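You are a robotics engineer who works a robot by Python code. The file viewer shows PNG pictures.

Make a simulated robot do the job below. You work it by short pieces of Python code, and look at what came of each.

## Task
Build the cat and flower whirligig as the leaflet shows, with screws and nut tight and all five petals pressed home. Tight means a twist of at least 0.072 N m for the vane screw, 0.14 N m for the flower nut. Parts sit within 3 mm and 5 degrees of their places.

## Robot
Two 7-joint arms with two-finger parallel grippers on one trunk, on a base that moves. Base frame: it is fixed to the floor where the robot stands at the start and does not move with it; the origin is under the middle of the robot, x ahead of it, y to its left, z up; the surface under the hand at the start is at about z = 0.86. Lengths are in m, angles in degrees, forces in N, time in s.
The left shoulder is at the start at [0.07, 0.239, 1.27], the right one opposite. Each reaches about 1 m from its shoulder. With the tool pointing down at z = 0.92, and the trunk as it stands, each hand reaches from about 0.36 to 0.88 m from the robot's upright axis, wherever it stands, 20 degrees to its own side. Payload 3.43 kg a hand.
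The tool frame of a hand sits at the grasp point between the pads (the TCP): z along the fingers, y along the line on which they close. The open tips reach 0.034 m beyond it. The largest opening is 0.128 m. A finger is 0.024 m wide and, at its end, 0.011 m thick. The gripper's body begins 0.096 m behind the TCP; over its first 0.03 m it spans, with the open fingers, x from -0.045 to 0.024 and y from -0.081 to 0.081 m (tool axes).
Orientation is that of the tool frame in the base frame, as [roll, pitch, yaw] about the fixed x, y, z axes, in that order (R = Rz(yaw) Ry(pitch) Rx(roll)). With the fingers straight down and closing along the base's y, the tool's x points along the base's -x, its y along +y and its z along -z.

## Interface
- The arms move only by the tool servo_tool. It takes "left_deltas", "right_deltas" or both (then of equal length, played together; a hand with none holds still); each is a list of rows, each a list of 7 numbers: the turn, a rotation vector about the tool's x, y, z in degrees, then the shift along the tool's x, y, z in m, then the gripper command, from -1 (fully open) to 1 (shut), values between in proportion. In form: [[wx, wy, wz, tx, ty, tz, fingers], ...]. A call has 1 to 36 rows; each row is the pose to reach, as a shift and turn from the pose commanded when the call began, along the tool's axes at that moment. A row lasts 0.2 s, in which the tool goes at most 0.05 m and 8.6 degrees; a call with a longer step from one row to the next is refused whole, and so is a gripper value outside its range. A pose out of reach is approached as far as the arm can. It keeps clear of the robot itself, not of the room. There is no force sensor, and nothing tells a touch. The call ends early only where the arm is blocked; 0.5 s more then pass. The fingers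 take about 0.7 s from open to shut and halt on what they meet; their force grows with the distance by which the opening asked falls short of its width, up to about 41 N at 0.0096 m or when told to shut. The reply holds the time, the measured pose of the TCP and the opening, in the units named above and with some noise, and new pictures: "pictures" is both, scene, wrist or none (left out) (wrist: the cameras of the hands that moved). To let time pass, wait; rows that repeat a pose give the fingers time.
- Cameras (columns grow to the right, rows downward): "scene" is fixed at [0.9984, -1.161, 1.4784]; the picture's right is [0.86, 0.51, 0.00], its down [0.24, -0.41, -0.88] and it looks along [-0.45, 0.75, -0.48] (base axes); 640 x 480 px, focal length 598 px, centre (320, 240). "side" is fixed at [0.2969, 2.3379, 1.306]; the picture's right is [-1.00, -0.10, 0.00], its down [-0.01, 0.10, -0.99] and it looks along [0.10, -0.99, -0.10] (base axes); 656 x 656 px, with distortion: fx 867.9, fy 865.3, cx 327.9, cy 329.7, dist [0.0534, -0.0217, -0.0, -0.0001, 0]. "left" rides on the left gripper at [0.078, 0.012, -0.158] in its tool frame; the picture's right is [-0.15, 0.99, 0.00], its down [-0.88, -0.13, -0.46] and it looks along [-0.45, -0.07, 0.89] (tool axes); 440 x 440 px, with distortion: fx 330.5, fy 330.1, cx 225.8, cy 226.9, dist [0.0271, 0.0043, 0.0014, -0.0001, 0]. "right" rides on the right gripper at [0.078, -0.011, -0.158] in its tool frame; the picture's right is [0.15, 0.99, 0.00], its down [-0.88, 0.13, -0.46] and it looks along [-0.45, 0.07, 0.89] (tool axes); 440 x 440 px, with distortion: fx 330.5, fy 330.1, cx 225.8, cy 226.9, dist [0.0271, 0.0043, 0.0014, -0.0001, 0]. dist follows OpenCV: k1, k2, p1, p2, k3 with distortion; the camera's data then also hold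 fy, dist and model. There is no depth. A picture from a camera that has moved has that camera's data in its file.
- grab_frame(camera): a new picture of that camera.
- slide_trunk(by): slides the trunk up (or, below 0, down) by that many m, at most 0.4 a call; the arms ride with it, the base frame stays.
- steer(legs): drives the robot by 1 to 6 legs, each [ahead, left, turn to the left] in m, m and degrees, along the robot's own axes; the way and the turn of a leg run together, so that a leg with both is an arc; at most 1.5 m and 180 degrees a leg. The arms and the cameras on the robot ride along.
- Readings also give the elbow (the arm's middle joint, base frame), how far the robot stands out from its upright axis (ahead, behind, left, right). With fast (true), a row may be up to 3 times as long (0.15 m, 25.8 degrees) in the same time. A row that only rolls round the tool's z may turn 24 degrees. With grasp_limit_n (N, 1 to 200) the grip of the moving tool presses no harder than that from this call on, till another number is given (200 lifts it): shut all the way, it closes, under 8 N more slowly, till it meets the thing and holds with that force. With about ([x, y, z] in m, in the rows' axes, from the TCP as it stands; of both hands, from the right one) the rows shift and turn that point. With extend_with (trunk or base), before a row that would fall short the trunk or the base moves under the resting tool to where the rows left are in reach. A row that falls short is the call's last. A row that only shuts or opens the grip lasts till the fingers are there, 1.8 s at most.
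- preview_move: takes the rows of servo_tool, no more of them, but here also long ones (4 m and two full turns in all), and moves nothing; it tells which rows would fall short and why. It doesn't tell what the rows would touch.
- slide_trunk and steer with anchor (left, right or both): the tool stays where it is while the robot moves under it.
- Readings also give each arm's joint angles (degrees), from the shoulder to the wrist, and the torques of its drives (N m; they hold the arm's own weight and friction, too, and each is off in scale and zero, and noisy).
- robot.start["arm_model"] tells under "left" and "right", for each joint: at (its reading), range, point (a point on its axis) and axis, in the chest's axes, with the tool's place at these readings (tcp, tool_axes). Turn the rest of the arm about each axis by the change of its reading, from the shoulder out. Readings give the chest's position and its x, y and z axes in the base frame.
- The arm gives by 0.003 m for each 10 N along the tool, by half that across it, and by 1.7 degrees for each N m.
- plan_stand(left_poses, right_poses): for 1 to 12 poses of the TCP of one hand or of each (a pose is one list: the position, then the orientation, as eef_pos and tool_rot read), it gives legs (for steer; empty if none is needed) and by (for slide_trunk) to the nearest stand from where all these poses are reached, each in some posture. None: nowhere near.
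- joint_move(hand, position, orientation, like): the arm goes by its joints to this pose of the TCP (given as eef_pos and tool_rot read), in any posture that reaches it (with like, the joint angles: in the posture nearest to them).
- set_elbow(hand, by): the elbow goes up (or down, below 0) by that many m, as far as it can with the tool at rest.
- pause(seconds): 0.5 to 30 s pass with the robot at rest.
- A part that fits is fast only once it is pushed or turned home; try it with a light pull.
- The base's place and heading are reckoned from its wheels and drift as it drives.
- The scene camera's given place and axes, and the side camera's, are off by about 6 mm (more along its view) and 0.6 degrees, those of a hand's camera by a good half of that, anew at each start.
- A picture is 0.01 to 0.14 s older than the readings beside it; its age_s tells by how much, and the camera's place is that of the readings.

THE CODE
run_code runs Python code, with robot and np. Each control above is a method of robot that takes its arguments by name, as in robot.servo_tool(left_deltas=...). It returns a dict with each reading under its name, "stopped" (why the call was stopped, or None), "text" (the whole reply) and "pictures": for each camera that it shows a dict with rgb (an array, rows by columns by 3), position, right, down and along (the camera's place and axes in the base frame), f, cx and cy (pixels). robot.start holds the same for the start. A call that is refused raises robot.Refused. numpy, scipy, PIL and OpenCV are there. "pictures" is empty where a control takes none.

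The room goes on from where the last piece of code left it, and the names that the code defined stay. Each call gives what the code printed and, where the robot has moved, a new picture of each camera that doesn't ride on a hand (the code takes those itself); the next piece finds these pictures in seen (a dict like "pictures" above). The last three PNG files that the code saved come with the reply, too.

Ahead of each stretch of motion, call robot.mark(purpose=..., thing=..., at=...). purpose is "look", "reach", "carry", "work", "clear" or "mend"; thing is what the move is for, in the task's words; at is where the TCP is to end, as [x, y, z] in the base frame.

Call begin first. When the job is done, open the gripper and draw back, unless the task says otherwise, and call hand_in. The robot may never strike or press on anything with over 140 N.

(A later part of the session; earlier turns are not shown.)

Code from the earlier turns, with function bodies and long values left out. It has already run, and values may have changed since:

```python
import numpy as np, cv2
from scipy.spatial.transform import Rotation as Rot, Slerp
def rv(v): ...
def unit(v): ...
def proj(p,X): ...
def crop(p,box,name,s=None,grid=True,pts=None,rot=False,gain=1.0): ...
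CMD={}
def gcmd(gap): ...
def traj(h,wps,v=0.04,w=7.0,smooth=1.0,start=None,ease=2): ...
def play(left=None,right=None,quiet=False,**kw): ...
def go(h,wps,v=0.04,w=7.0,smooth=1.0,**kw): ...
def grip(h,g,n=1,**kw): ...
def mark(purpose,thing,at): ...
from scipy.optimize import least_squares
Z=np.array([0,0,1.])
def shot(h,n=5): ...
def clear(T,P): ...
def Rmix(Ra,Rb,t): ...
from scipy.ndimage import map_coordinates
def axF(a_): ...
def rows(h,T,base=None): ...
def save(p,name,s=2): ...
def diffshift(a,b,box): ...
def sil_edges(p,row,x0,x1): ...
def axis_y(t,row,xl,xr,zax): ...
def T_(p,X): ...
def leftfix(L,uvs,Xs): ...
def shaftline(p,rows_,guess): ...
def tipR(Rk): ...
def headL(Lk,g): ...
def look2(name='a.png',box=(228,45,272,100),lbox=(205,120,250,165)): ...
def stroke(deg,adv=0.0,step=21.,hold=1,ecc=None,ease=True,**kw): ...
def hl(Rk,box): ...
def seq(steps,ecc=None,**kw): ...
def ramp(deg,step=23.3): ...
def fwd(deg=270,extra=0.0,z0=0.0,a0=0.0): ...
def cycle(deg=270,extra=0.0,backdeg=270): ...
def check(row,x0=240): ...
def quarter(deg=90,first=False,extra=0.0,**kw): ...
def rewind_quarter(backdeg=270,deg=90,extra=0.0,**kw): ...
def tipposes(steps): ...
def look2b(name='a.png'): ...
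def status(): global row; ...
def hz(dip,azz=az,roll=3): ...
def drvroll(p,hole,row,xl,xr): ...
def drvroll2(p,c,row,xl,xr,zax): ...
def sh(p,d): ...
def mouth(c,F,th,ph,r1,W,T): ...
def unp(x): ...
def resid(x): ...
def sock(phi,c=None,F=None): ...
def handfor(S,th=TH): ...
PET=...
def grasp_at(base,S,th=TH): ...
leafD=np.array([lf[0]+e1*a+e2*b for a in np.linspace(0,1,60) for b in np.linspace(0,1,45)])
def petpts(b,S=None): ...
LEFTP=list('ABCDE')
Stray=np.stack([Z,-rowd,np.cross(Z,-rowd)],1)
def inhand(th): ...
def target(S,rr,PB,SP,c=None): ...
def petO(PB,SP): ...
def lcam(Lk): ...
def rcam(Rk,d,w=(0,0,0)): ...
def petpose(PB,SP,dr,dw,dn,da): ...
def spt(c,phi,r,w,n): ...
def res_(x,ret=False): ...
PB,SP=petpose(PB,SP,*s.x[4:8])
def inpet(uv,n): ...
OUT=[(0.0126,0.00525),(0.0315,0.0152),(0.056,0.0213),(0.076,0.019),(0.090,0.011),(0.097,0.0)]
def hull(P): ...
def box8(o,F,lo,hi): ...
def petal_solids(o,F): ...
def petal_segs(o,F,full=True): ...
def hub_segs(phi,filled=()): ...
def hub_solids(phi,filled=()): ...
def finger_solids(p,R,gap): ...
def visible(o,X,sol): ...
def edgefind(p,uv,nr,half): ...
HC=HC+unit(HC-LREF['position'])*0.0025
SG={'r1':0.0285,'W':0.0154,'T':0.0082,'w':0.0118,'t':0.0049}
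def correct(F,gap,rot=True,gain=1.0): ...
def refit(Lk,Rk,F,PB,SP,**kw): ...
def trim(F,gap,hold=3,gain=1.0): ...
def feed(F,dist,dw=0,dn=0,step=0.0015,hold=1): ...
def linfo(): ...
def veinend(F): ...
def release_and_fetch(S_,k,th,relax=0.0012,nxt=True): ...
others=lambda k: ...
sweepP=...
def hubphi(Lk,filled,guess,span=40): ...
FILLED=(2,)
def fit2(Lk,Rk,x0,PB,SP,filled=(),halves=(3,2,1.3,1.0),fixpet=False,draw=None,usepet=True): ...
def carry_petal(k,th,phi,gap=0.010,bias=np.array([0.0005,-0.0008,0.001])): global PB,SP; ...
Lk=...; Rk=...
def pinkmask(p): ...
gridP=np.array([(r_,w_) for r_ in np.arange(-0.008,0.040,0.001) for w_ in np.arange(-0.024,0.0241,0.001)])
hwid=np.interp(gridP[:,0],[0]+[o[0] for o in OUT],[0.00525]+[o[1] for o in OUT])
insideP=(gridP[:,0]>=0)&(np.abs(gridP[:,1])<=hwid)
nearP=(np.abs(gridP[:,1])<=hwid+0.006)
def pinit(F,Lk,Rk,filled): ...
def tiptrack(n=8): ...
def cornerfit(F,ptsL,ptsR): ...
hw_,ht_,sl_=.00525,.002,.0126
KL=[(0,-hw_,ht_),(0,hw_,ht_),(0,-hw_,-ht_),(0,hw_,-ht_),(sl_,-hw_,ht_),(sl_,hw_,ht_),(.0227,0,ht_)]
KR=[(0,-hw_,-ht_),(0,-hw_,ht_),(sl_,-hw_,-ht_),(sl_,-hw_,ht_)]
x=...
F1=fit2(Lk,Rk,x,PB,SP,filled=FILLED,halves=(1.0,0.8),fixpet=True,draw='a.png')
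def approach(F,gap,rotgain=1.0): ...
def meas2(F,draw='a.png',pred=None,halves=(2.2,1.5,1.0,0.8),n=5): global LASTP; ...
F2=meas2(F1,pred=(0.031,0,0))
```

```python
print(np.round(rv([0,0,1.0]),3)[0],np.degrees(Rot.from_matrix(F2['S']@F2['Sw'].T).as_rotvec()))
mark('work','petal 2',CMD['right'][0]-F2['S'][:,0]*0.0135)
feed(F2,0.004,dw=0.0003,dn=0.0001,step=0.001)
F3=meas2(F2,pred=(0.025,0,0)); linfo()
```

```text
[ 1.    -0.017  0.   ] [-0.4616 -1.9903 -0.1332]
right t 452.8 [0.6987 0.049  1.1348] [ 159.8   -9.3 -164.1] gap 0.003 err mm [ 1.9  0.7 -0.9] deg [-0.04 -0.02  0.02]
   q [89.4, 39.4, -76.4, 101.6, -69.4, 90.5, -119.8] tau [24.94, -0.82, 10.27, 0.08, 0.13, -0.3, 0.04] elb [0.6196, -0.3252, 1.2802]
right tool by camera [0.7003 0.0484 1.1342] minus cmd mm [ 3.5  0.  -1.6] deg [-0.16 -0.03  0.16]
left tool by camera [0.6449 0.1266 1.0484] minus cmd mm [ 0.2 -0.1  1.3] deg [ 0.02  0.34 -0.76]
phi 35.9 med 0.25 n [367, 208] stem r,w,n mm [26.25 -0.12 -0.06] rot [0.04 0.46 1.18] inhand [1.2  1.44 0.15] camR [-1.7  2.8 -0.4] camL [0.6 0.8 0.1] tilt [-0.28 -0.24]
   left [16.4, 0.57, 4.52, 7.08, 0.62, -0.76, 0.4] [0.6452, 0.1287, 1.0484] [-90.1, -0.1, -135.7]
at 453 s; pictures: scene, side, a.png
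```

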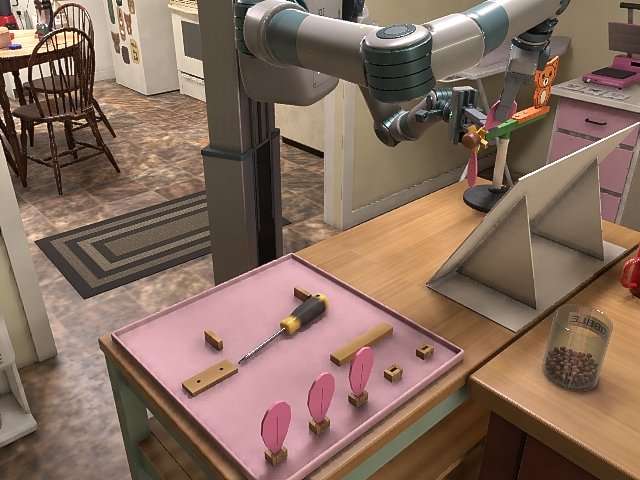

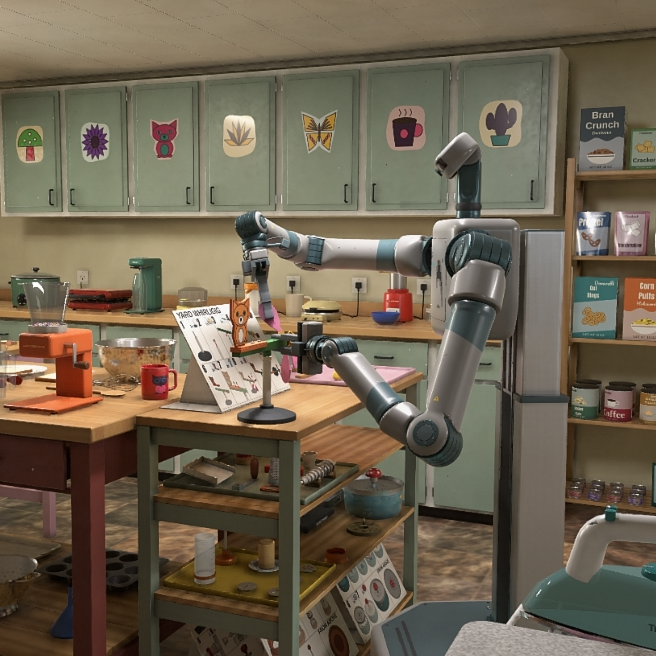

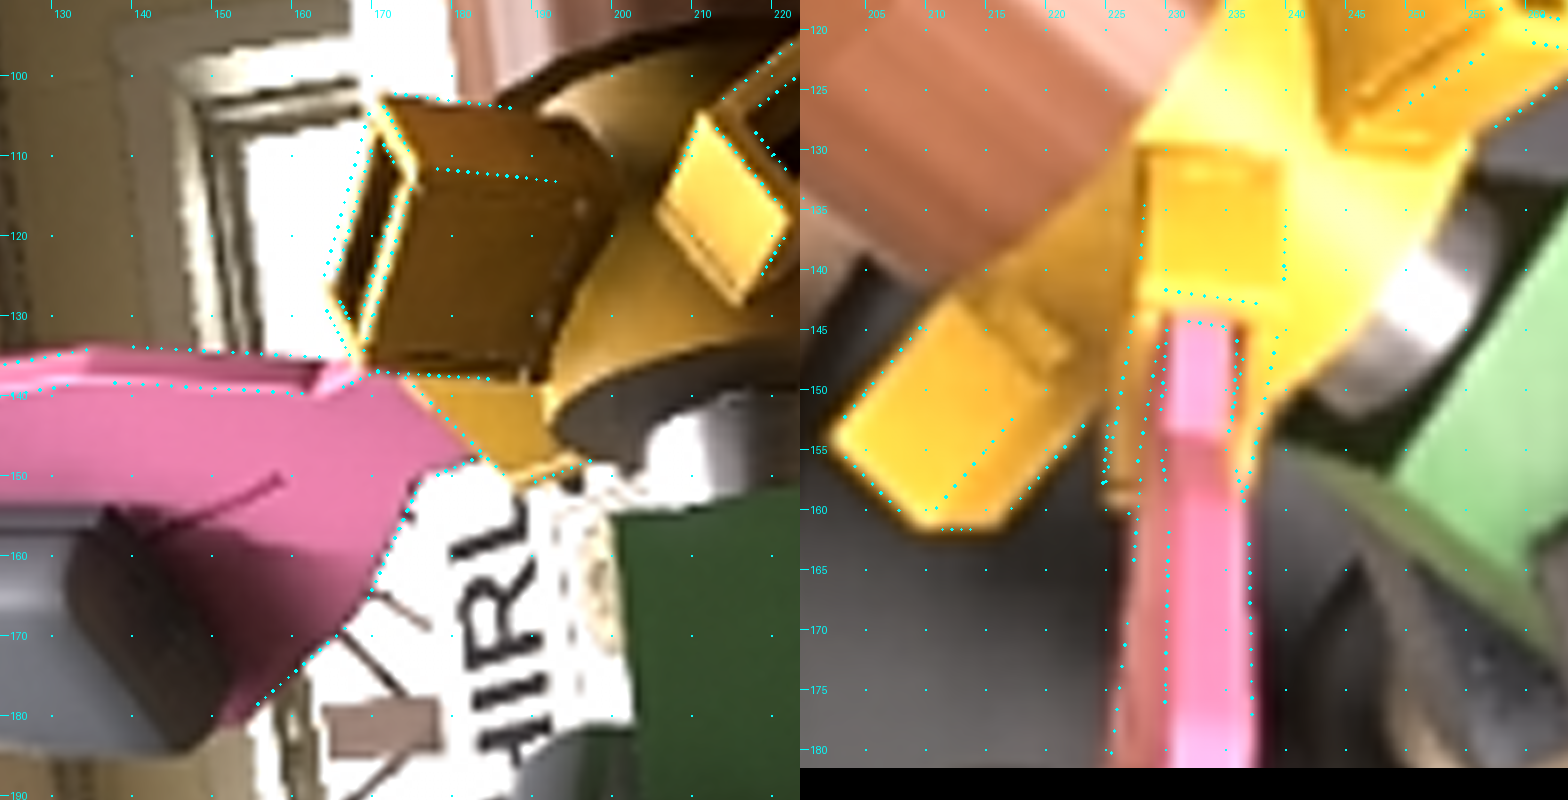

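```python
_rv=rv
def rvr(v): return Rot.from_rotvec(np.array(v,float)).as_matrix()
import types
def _swap(f):
    g=dict(f.__globals__); return f
src_fix=True
def rcam(Rk,d,w=(0,0,0)):
    Q=_rv(w); q=dict(Rk); c=Rk['tp']
    q['position']=c+Q@(Rk['position']-c)+d; q['tp']=c+d; q['tR']=Q@Rk['tR']
    for k in ('right','down','along'): q[k]=Q@Rk[k]
    return q
# fit2 and approach were written for radians: point them at the radian version
for f_ in (fit2,approach):
    def ren(co): return co.replace(co_names=tuple('rvr' if n=='rv' else n for n in co.co_names),co_consts=tuple(ren(c) if isinstance(c,types.CodeType) else c for c in co.co_consts))
    f_.__code__=ren(f_.__code__)
F3['x'][13:]=0
F3=fit2(*LASTP,F3['x'],PB,SP,filled=FILLED,halves=(1.3,1.0,0.8),fixpet=True)
feed(F3,0.008); F4=meas2(F3,pred=(0.0185,0,0)); linfo()
```

```text
phi 36.1 med 0.20 n [398, 229] stem r,w,n mm [26.33 -0.28 -0.15] rot [-0.38  1.03  0.76] inhand [1.2  1.43 0.15] camR [-1.7  1.9 -0.5] camL [0.2 0.8 0.1] tilt [-0.76 -0.38]
right t 454.3 [0.6935 0.0517 1.1278] [ 159.8   -9.3 -164.1] gap 0.003 err mm [ 1.2  2.1 -1.5] deg [-0.04 -0.02  0.02]
   q [88.9, 39.5, -76.6, 102.6, -69.9, 89.8, -119.1] tau [24.38, 0.59, 9.78, 0.81, 0.11, -0.37, 0.17] elb [0.62, -0.3212, 1.2731]
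right tool by camera [0.6951 0.0498 1.1282] minus cmd mm [ 2.8  0.2 -1.1] deg [-0.07 -0.09  0.06]
left tool by camera [0.6449 0.1266 1.0484] minus cmd mm [ 0.2 -0.1  1.3] deg [ 0.03  0.34 -0.77]
phi 35.2 med 0.21 n [391, 205] stem r,w,n mm [18.6  -0.    0.54] rot [-0.01  1.33  1.48] inhand [1.19 1.43 0.14] camR [-1.1  2.4 -0.5] camL [0.  0.9 0.1] tilt [-0.41 -0.32]
   left [16.57, 0.55, 4.13, 6.42, 0.62, -0.77, 0.37] [0.6452, 0.1287, 1.0484] [-90.1, -0.1, -135.7]
at 454 s; pictures: scene, side, a.png
```

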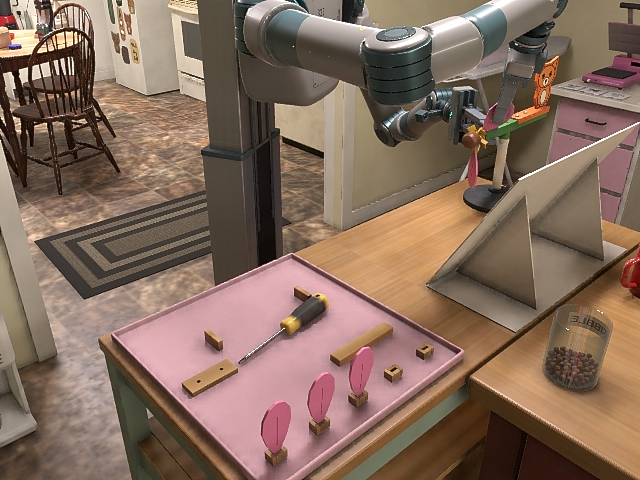

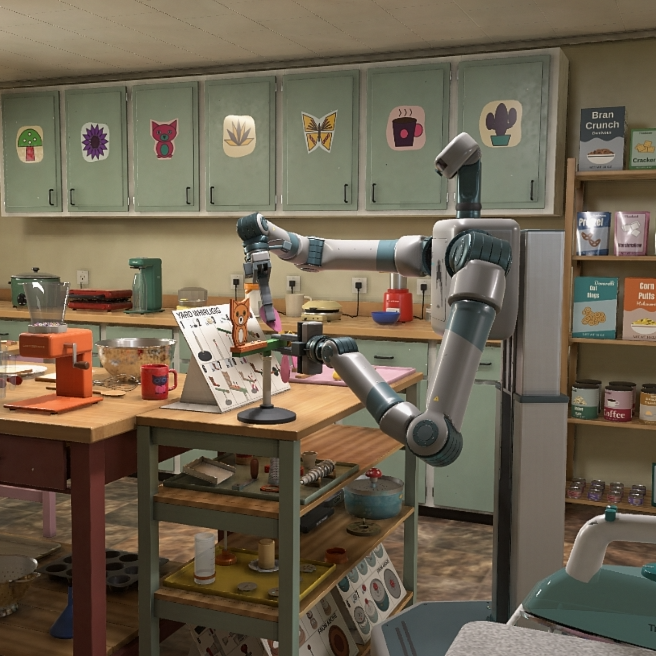

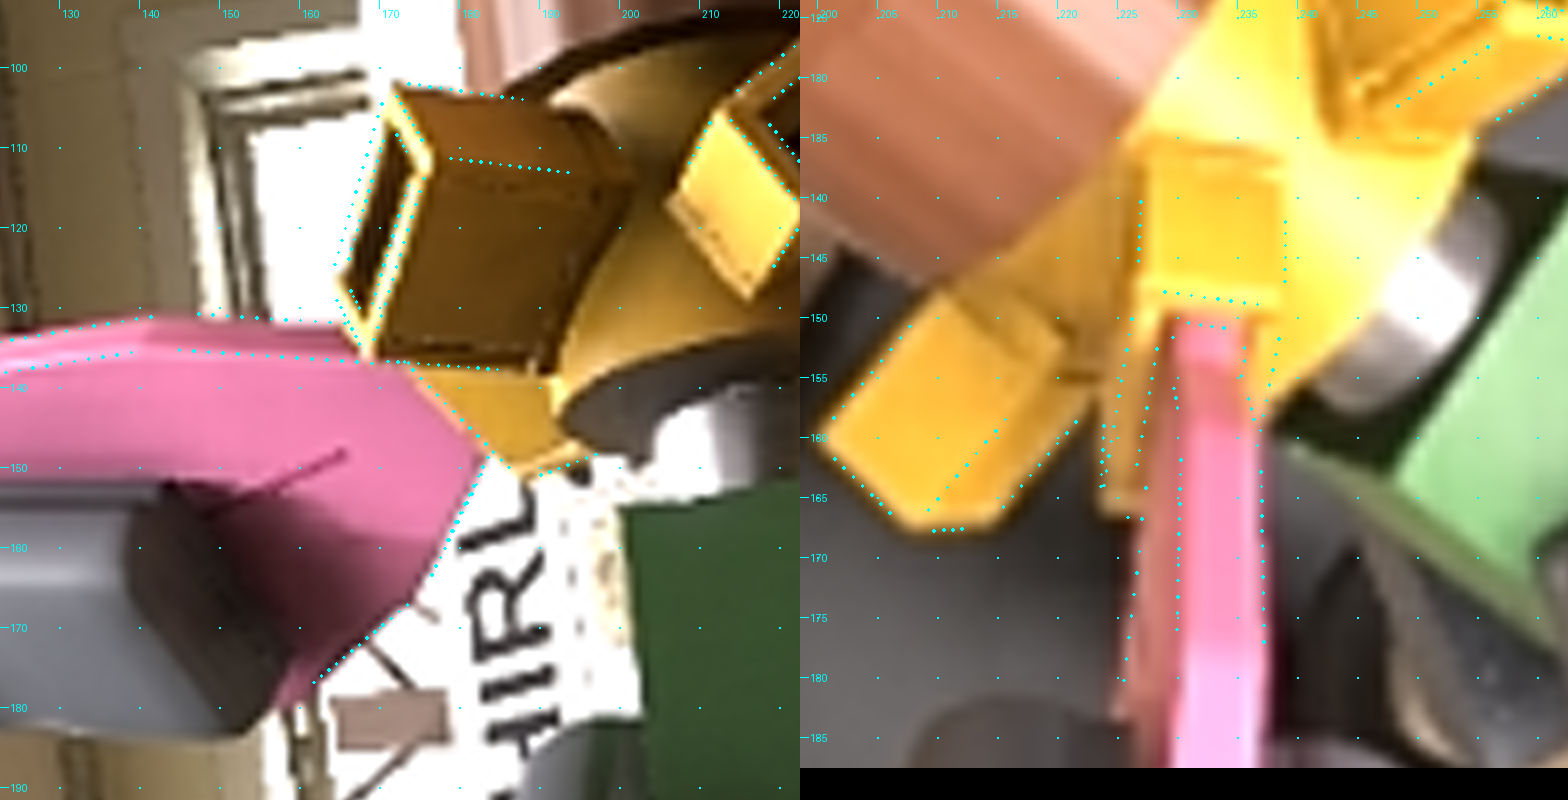

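```python
feed(F4,0.0083,dn=-0.0004,step=0.0014,hold=2); F5=meas2(F4,pred=(0.0162,0,0),draw='b.png'); linfo(); P5=LASTP
feed(F5,-0.0075,step=0.0025); F6=meas2(F5,pred=(0.0162,0,0),halves=(1.5,1.0,0.8)); linfo(); P6=LASTP
print(diffshift(P5[1],P6[1],(198,110,262,150)))
```

```text
right t 456.0 [0.6917 0.052  1.1247] [ 159.9   -8.9 -164.3] gap 0.003 err mm [3.9 1.4 2.3] deg [-0.03 -0.43 -0.17]
   q [88.5, 39.8, -76.5, 103.7, -70.6, 89.2, -118.4] tau [21.04, -3.16, 7.3, 3.56, 1.23, 0.0, 0.05] elb [0.6186, -0.3267, 1.2722]
right tool by camera [0.6918 0.0516 1.1247] minus cmd mm [4.  1.  2.4] deg [ 0.03 -0.39 -0.06]
left tool by camera [0.645  0.1271 1.0488] minus cmd mm [0.3 0.4 1.7] deg [ 0.73  0.15 -1.4 ]
phi 37.3 med 0.23 n [388, 216] stem r,w,n mm [16.24  0.43  0.3 ] rot [-0.71 -0.   -0.69] inhand [1.19 1.42 0.14] camR [1.5 1.6 0.8] camL [0.6 0.9 0.3] tilt [-1.23 -0.28]
   left [18.31, -0.54, 5.68, 7.05, 0.59, -1.55, 0.74] [0.6443, 0.1287, 1.0467] [-90.4, 0.4, -136.3]
right t 457.2 [0.696  0.0506 1.1255] [ 159.7   -9.2 -164.1] gap 0.003 err mm [ 3.9  1.3 -2.8] deg [ 0.08 -0.09  0.  ]
   q [89.3, 39.7, -77.6, 102.9, -69.7, 88.9, -119.3] tau [25.63, -0.9, 10.03, 1.24, 0.19, 0.11, 0.08] elb [0.6183, -0.3236, 1.2757]
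right tool by camera [0.693  0.0483 1.1262] minus cmd mm [ 0.9 -1.  -2.1] deg [-0.04 -0.12  0.07]
left tool by camera [0.6457 0.1273 1.0486] minus cmd mm [1.1 0.5 1.5] deg [-0.17  0.27 -0.69]
phi 37.7 med 0.25 n [384, 187] stem r,w,n mm [15.82  0.35  0.04] rot [-1.1  -0.17 -0.77] inhand [1.19 1.41 0.14] camR [ 0.1  4.  -1.3] camL [0.4 0.9 0.1] tilt [-0.9  -0.72]
   left [15.81, -0.29, 5.19, 6.95, 0.42, -0.82, 0.44] [0.6455, 0.1272, 1.0474] [-90.1, -0.1, -135.6]
((0.1418362511893676, -0.04905836724067569), 1.0333163753151893)
at 457 s; pictures: scene, side, b.png, a.png
```

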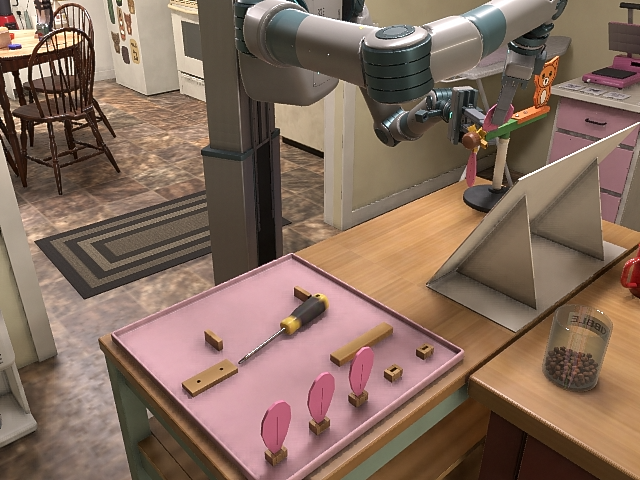

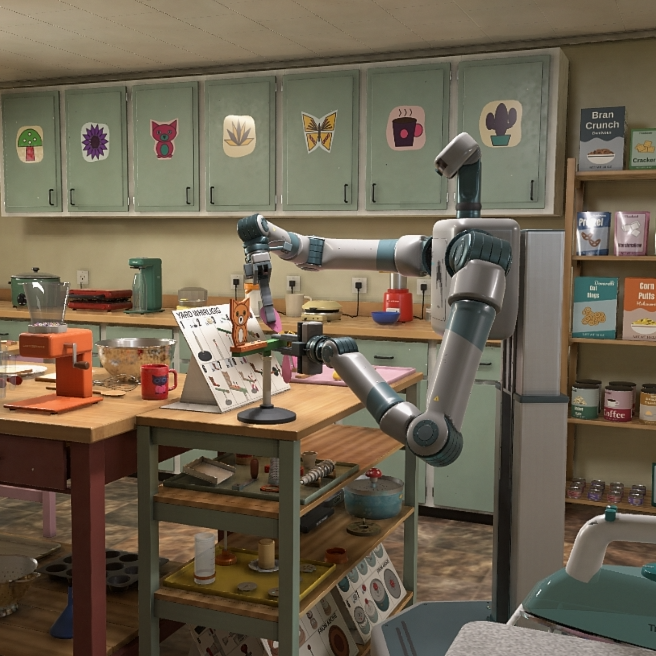

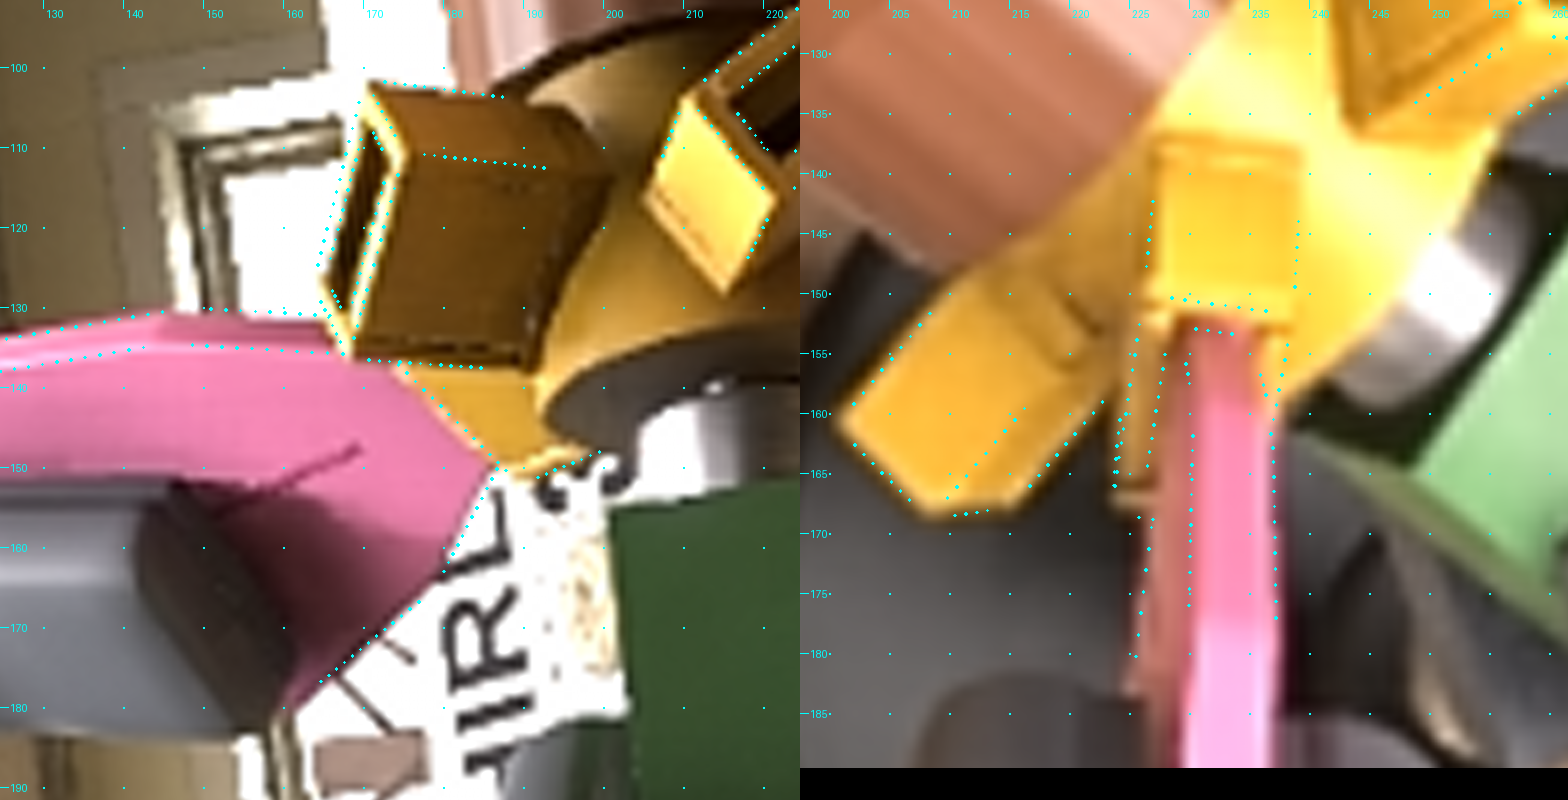

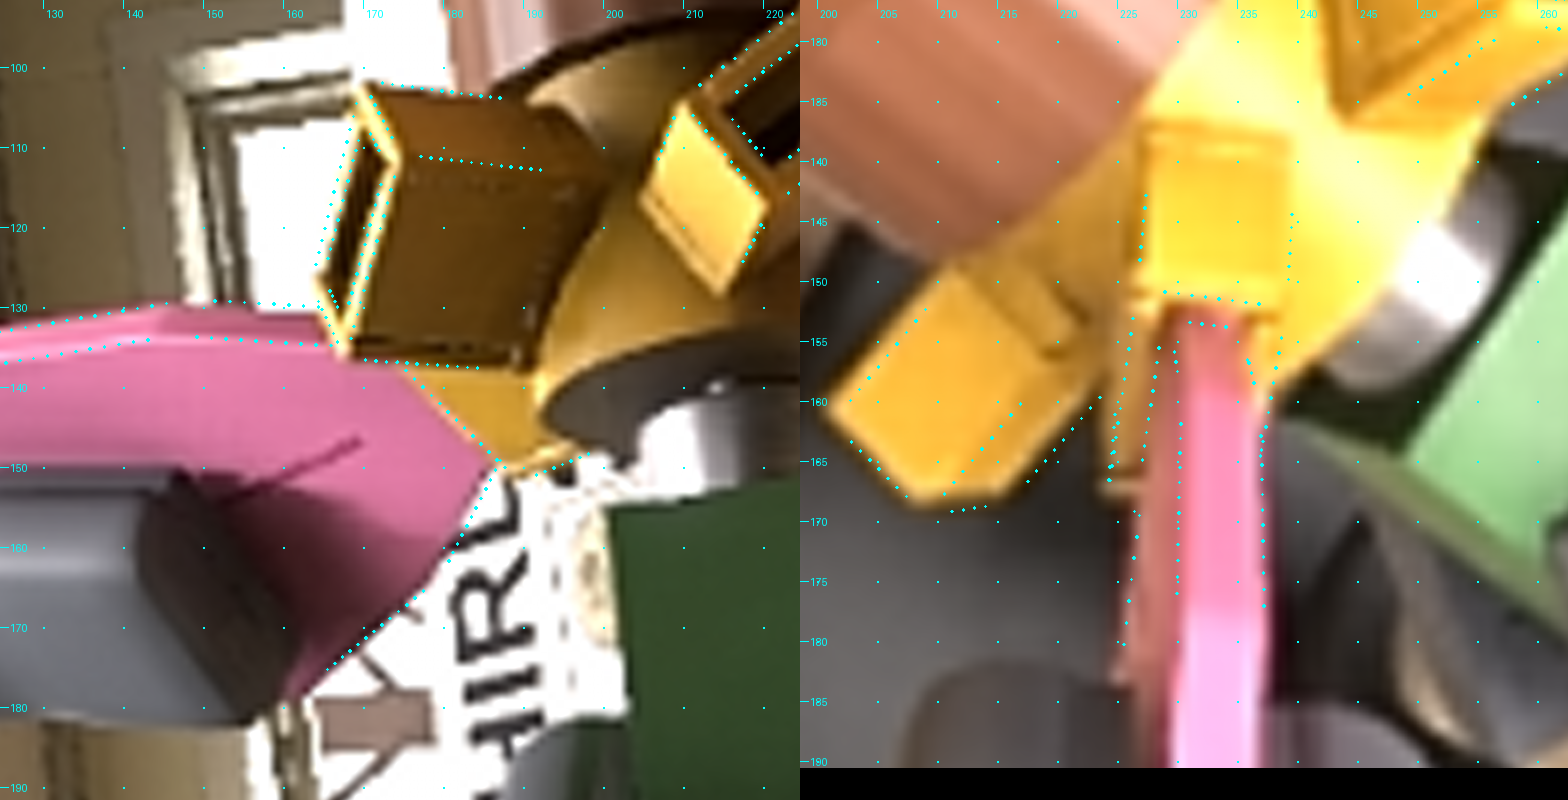

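```python
feed(F6,-0.002,step=0.002,hold=2); F7=meas2(F6,pred=(0.0162,0,0),halves=(1.5,1.0,0.8),draw=None); linfo(); P7=LASTP
print(diffshift(P5[1],P7[1],(198,110,262,150)))
```

```text
right t 457.8 [0.6934 0.0513 1.127 ] [ 159.7   -9.3 -164.1] gap 0.003 err mm [ 0.1  2.3 -2.9] deg [0.05 0.   0.  ]
   q [89.4, 39.6, -77.6, 102.6, -69.6, 89.1, -119.4] tau [26.79, 0.58, 10.68, -0.45, -0.09, -0.05, -0.08] elb [0.6201, -0.3255, 1.2793]
right tool by camera [0.6942 0.0509 1.1277] minus cmd mm [ 0.9  1.9 -2.2] deg [0.04 0.02 0.16]
left tool by camera [0.6451 0.1273 1.0495] minus cmd mm [0.5 0.6 2.4] deg [-0.24  0.34 -0.43]
phi 37.7 med 0.22 n [372, 220] stem r,w,n mm [16.8   0.29  0.31] rot [-0.54 -0.39 -0.16] inhand [1.18 1.4  0.14] camR [-0.2  1.2 -2.2] camL [ 0.2  0.9 -0.5] tilt [-0.43 -0.93]
   left [15.57, 0.54, 4.73, 6.55, 0.38, -0.65, 0.25] [0.6459, 0.1271, 1.0479] [-90.0, -0.4, -135.3]
((0.12090971722820498, -0.17033312179644966), 1.0291850063018502)
at 458 s; pictures: scene, side
```

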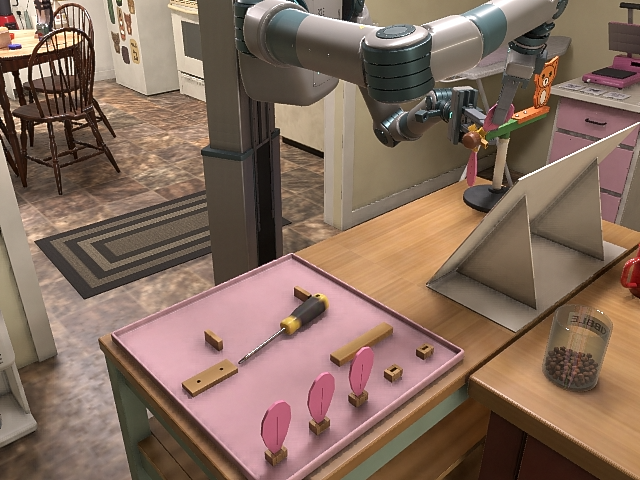

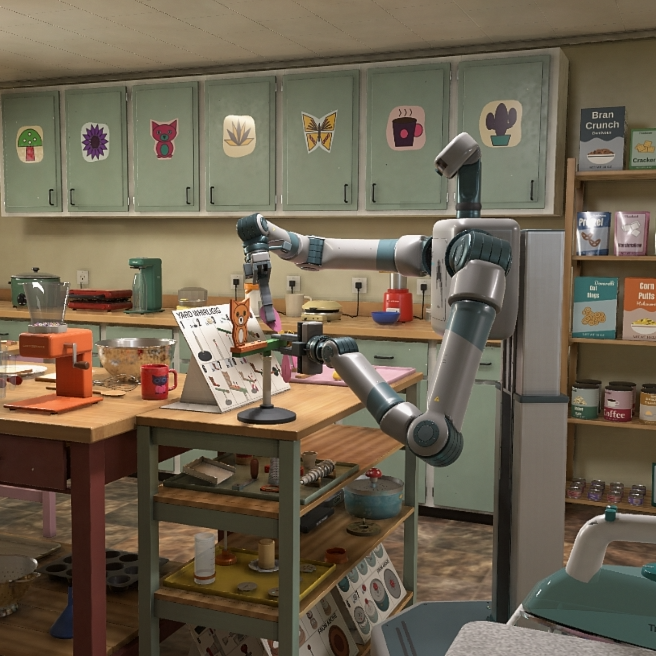

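```python
PET['C']=np.array([0.7124,-0.5917,0.8655]); rowd=unit(PET['E']-PET['C']); sp=np.linalg.norm(PET['E']-PET['C'])/2
PET['B']=PET['C']-rowd*sp; PET['A']=PET['C']-rowd*2*sp
def release_and_fetch(S_,k,th,relax=0.0025):
    p,R=CMD['right']; p=p-S_[:,0]*relax; g=gcmd(.018)
    mark('clear','petal',p-R[:,2]*.08)
    play(right=[(p,R,1),(p,R,g),(p,R,g)],quiet=True)
    pG,RG=grasp_at(PET[k],Stray,th); pG=pG-np.array([0.0006,0.0002,0]); pre=pG-RG[:,2]*0.066
    up=p-R[:,2]*.085
    w=[(p-R[:,2]*.03,R,g,.6),(up,R,g,.9),(np.array([0.66,-0.13,1.20]),Rmix(R,RG,.3),gcmd(.024)),(np.array([0.665,(pre[1]-0.13)/2-0.04,1.12]),Rmix(R,RG,.8),gcmd(.03)),(pre+np.array([-0.006,-0.002,0.028]),RG,gcmd(.032),.8),(pre,RG,gcmd(.032),.4)]
    T=traj('right',w,v=.044,w=7.8)
    allp=np.vstack([petpts(PET[j]) for j in LEFTP])
    cl=(clear(T,leafD),clear(T,allp),[clear([t_],sweepP)[0] for t_ in T[:9]]); print(len(T),cl)
    tx=robot.preview_move(right_deltas=rows('right',T[:36]))['text']; print(tx)
    return T,pG,RG,('every row' in tx and len(T)<=36 and cl[0][0]>0.025 and cl[1][0]>0.012)
T,pG,RG,ok=release_and_fetch(F7['S'],'C',28)
if ok:
    mark('reach','petal 3',pG)
    play(right=T)
    Rk=shot('right'); crop(Rk,(185,80,275,260),'a.png',s=5,pts=proj(Rk,np.array([PET[j]+Z*h for j in LEFTP for h in (.0135,.097)])))
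    save(shot('left',1),'b.png')
```

```text
27 ((np.float64(0.0816), 21, 'cam'), (np.float64(0.0169), 26, 'f1'), [np.float64(0.0), np.float64(0.0), np.float64(0.0), np.float64(0.0194), np.float64(0.0401), np.float64(0.0615), np.float64(0.0881), np.float64(0.1138), np.float64(0.1423)])
every row is in reach
right t 465.1 [ 0.7231 -0.5566  1.0022] [179.8  28.   73. ] gap 0.0318 err mm [ 0.6  0.3 -0.2] deg [-0.05 -0.17  0.  ]
   q [87.6, 77.3, -96.8, 85.7, -112.8, 97.0, -54.3] tau [16.24, 0.13, 10.17, 0.35, -0.64, 0.47, -0.03] elb [0.4248, -0.5242, 1.2639]
right tool by camera [ 0.7247 -0.5548  1.0043] minus cmd mm [2.3 2.1 1.9] deg [ 0.03 -0.02 -0.01]
left tool by camera [0.646  0.1271 1.0482] minus cmd mm [1.4 0.4 1.1] deg [ 0.02  0.25 -0.51]
at 466 s; pictures: scene, side, a.png, b.png
```

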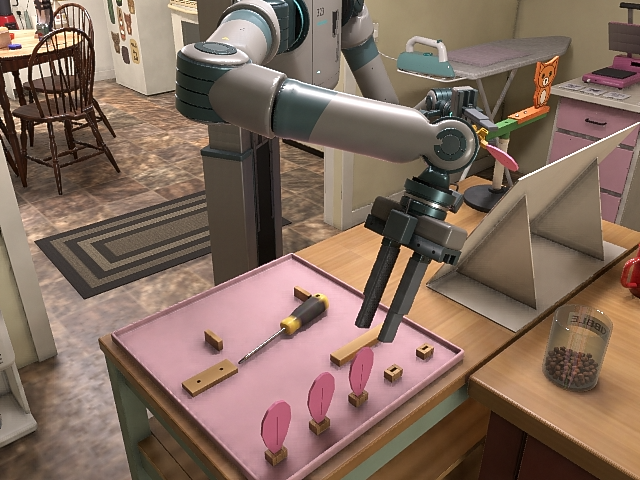

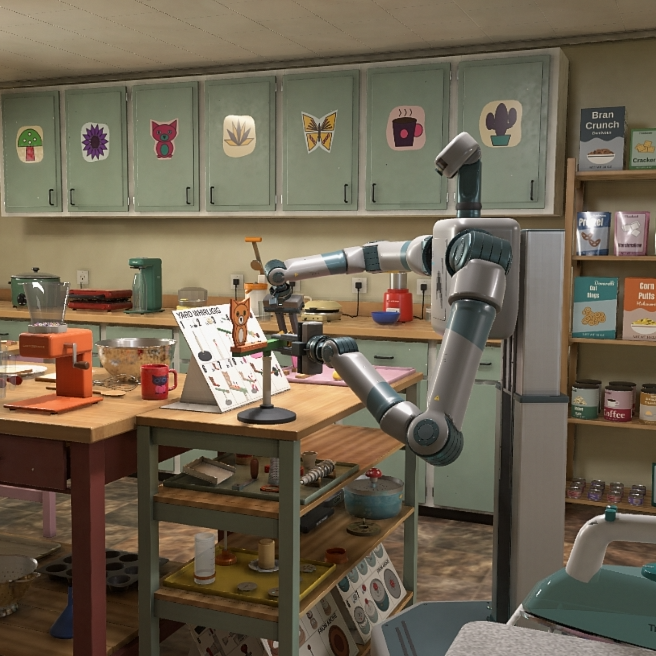

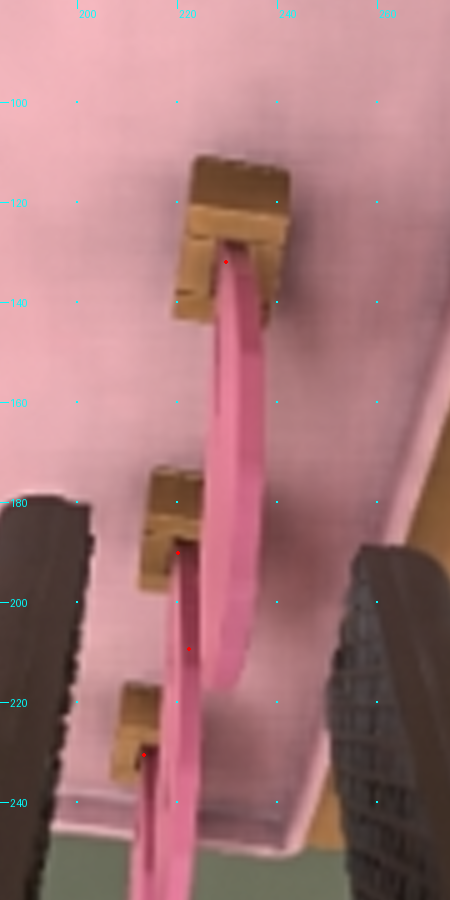

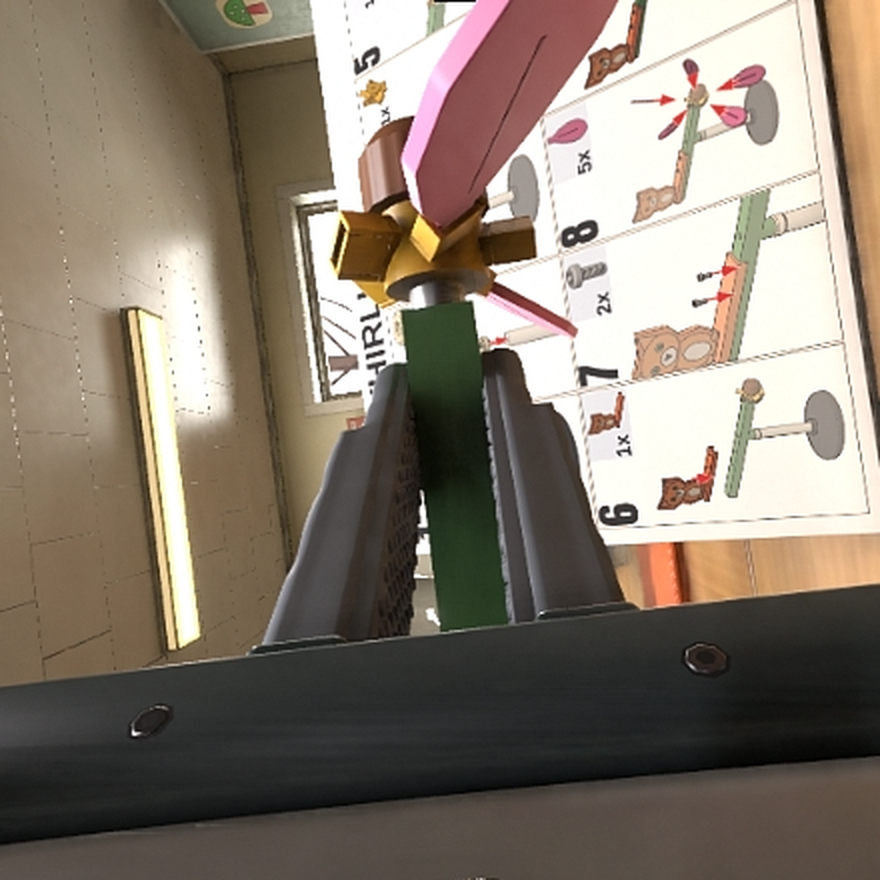

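```python
def take(pG,RG):
    go('right',[(pG-RG[:,2]*.03,RG,gcmd(.027),.5),(pG,RG,gcmd(.021),.35)])
    grip('right',1,grasp_limit_n=40)
take(pG+RG[:,1]*0.0005,RG)
FILLED=(1,3)
Lb=shot('left',3)
x,b=hubphi(Lb,FILLED,36,20); print(b)
FH=fit2(Lb,None,x,None,None,filled=FILLED,usepet=False,halves=(2.5,1.5,1.0),draw='a.png')
```

```text
right t 467.7 [ 0.7147 -0.5871  0.9436] [-179.8   28.    73. ] gap 0.0213 err mm [ 0.8 -0.4 -0.5] deg [ 0.05  0.17 -0.18]
   q [81.4, 77.2, -98.4, 80.8, -113.1, 88.3, -55.6] tau [14.02, 2.85, 8.77, 0.06, -0.75, 0.35, 0.11] elb [0.426, -0.5248, 1.2546]
right t 468.5 [ 0.7144 -0.5867  0.9435] [179.8  28.2  72.9] gap 0.0031 err mm [ 0.5 -0.  -0.6] deg [-0.24 -0.11 -0.09]
   q [81.3, 77.3, -98.4, 81.2, -113.5, 88.3, -55.1] tau [14.18, 4.59, 8.49, 0.09, -0.75, 0.15, 0.02] elb [0.426, -0.5248, 1.2546]
left tool by camera [0.646  0.1271 1.0483] minus cmd mm [1.3 0.3 1.2] deg [ 0.02  0.25 -0.54]
[(np.float32(202.36882), np.float64(40.0)), (np.float32(221.78864), np.float64(32.0)), (np.float32(253.17426), np.float64(36.0))]
phi 35.5 med 0.16 n [275]  camR [0. 0. 0.] camL [-0.4  0.   0.1] tilt [-1.4 -0.1]
at 470 s; pictures: scene, side, a.png
```

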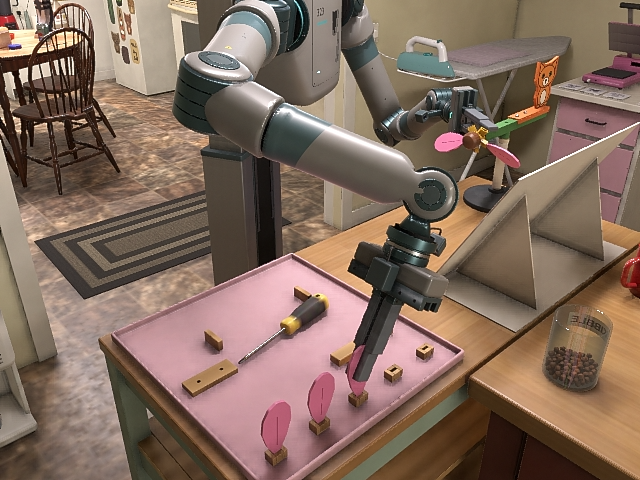

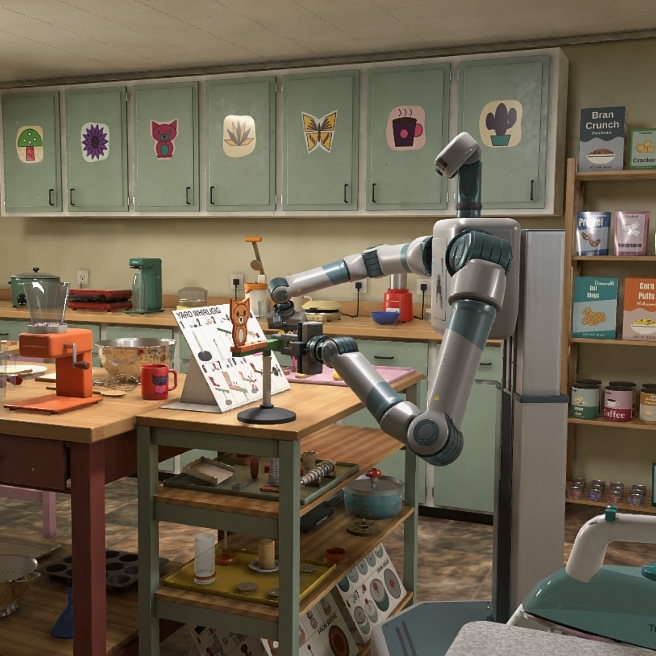

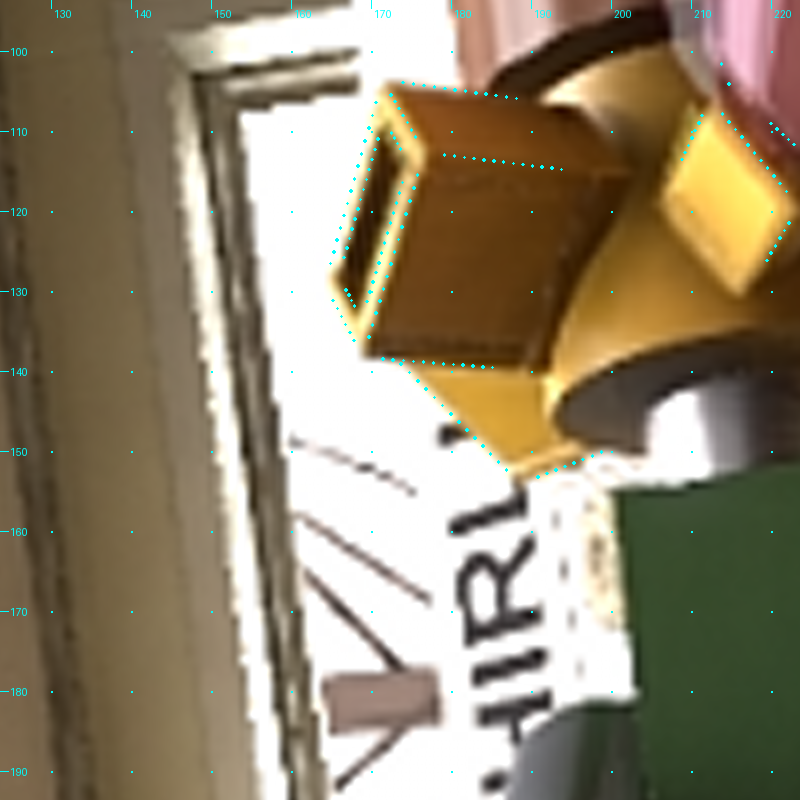

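```python
T,pT,ok=carry_petal('C',28,35.5,gap=0.009,bias=np.array([0.0031,0.0020,-0.0002]))
def firstfit(phi,FH):
    global LASTP
    Rk=shot('right',6); Lk=shot('left',6); LASTP=(Lk,Rk)
    x=FH['x'].copy(); x[:3]=[-0.001,0.002,-0.0003]; x[3]=phi; x[13:]=[-0.7,-0.3]; x[7:10]=x[7:10]*0.5+np.array([.0002,.0003,0])
    F=fit2(Lk,Rk,x,PB,SP,filled=FILLED,halves=(3,2,1.3))
    x=pinit(F,Lk,Rk,FILLED)
    return fit2(Lk,Rk,x,PB,SP,filled=FILLED,halves=(1.6,1.2,1.0),draw='a.png')
if ok:
    LEFTP.remove('C'); mark('carry','petal 3',pT-sock(35.5)[:,0]*0.022)
    play(right=T)
    F1=firstfit(35.5,FH)
```

```text
29 [(np.float64(0.105), 6, 'cam'), (np.float64(0.0486), 27, 'f2'), (np.float64(0.0096), 27), (np.float64(0.1084), 12), (np.float64(0.0282), 3)]
every row is in reach
right t 475.8 [0.7023 0.0487 1.1447] [ 161.    -2.3 -166.6] gap 0.0031 err mm [1.7 1.  0. ] deg [-0.21 -0.06 -0.36]
   q [92.1, 41.1, -77.5, 106.7, -74.2, 86.7, -115.9] tau [24.16, -1.06, 9.94, 0.38, 0.01, -0.34, 0.01] elb [0.6151, -0.3335, 1.2908]
right tool by camera [0.7038 0.0497 1.1439] minus cmd mm [ 3.1  2.  -0.8] deg [-0.32 -0.13  0.14]
left tool by camera [0.6453 0.1279 1.048 ] minus cmd mm [0.7 1.2 0.9] deg [-0.02  0.25 -0.78]
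phi 34.7 med 0.20 n [387, 353] stem r,w,n mm [36.7   2.11  0.79] rot [-0.76  0.51  0.97] inhand [0.36 2.88 0.88] camR [-2.3  0.9  0.9] camL [-0.4  0.   0.1] tilt [-1.15 -0.45]
init [ 0.9154 -0.001   0.004  -2.    ]
phi 34.7 med 0.20 n [389, 358] stem r,w,n mm [36.4   2.04  0.8 ] rot [-0.83  0.43  0.9 ] inhand [-0.39  3.06  0.74] camR [-2.3  1.   1.4] camL [-0.4 -0.   0.1] tilt [-1.17 -0.39]
at 477 s; pictures: scene, side, a.png
```

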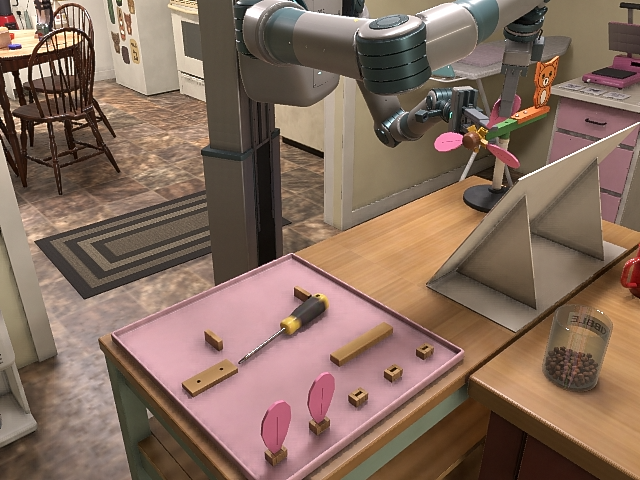

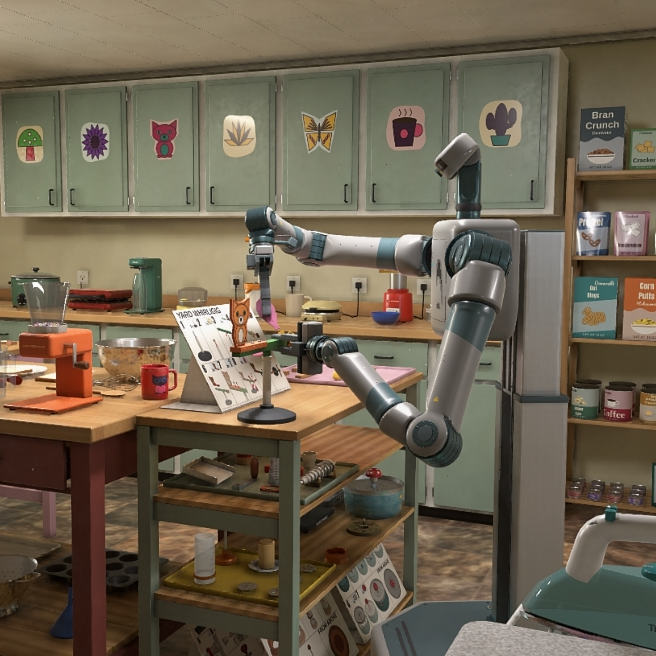

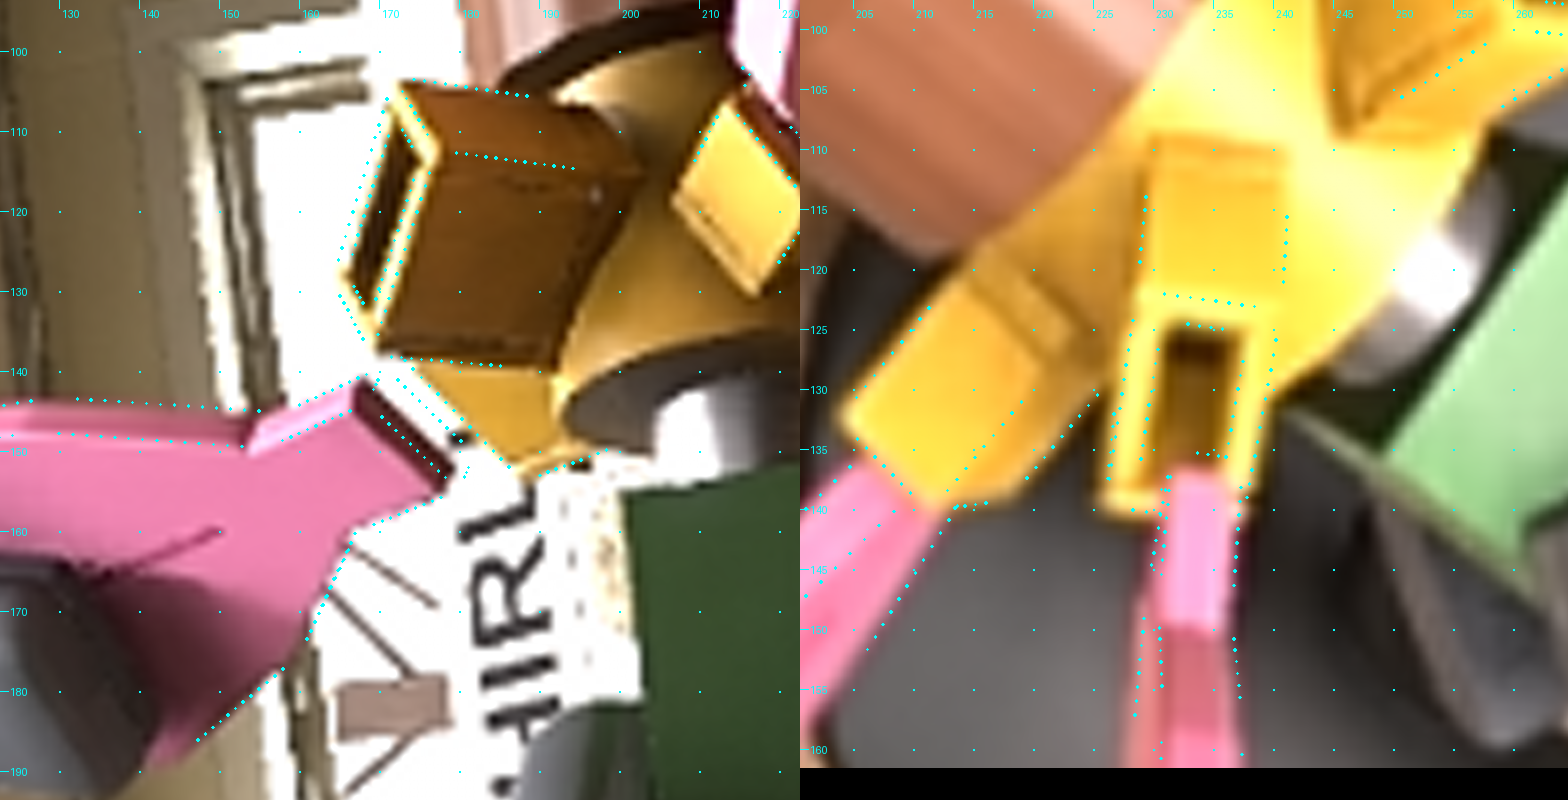

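```python
x=cornerfit(F1,list(zip(KL,[(166.5,144.3),(176.8,155.0),(167.7,141.0),(179.5,151.3),(153.3,149.5),(166.3,160.3),(150.0,159.9)])),list(zip(KR,[(231.3,136.4),(236.4,137.0),(230.8,149.7),(235.9,150.3)])))
F1=fit2(*LASTP,x,PB,SP,filled=FILLED,halves=(1.0,0.8),fixpet=True,draw='b.png')
if abs(F1['off'][1])<0.004 and abs(F1['off'][2])<0.003:
    approach(F1,0.0025,0.5)
    F2=meas2(F1,pred=(0.0305,0,0))
```

```text
[1.28 2.76 1.03] [-0.4  0.2  0.8  0.3  0.5 -1.1  0.  -0.5  0.4  0.6 -1.2  0.1  0.1 -0.6  0.1  0.2  0.9  0.5 -0.6 -0.1  0.4  0.2  0.2]
off [38.06  1.74  0.79]
phi 34.6 med 0.19 n [383, 351] stem r,w,n mm [37.93  1.86  0.76] rot [-0.71  0.71  1.12] inhand [1.28 2.76 1.02] camR [-2.3  0.7  1.1] camL [-0.3 -0.1  0.1] tilt [-1.19 -0.4 ]
right t 478.9 [0.6966 0.0492 1.1381] [ 160.9   -1.9 -166.1] gap 0.0031 err mm [ 1.8  1.7 -1.9] deg [-0.04  0.27 -0.15]
   q [91.5, 41.5, -77.5, 108.0, -74.8, 86.1, -115.7] tau [24.34, -0.03, 10.27, 0.77, 0.04, -0.28, 0.13] elb [0.6116, -0.3349, 1.2887]
right tool by camera [0.6971 0.0493 1.1395] minus cmd mm [ 2.3  1.7 -0.6] deg [-0.06  0.19 -0.11]
left tool by camera [0.6453 0.1279 1.048 ] minus cmd mm [0.7 1.2 0.9] deg [-0.02  0.25 -0.78]
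phi 34.5 med 0.18 n [375, 313] stem r,w,n mm [29.9   1.11 -0.3 ] rot [-0.45  0.94  0.86] inhand [1.28 2.76 1.02] camR [-0.9  0.7 -0.8] camL [-0.6  0.1  0.1] tilt [-1.13 -0.41]
at 479 s; pictures: scene, side, b.png, a.png
```

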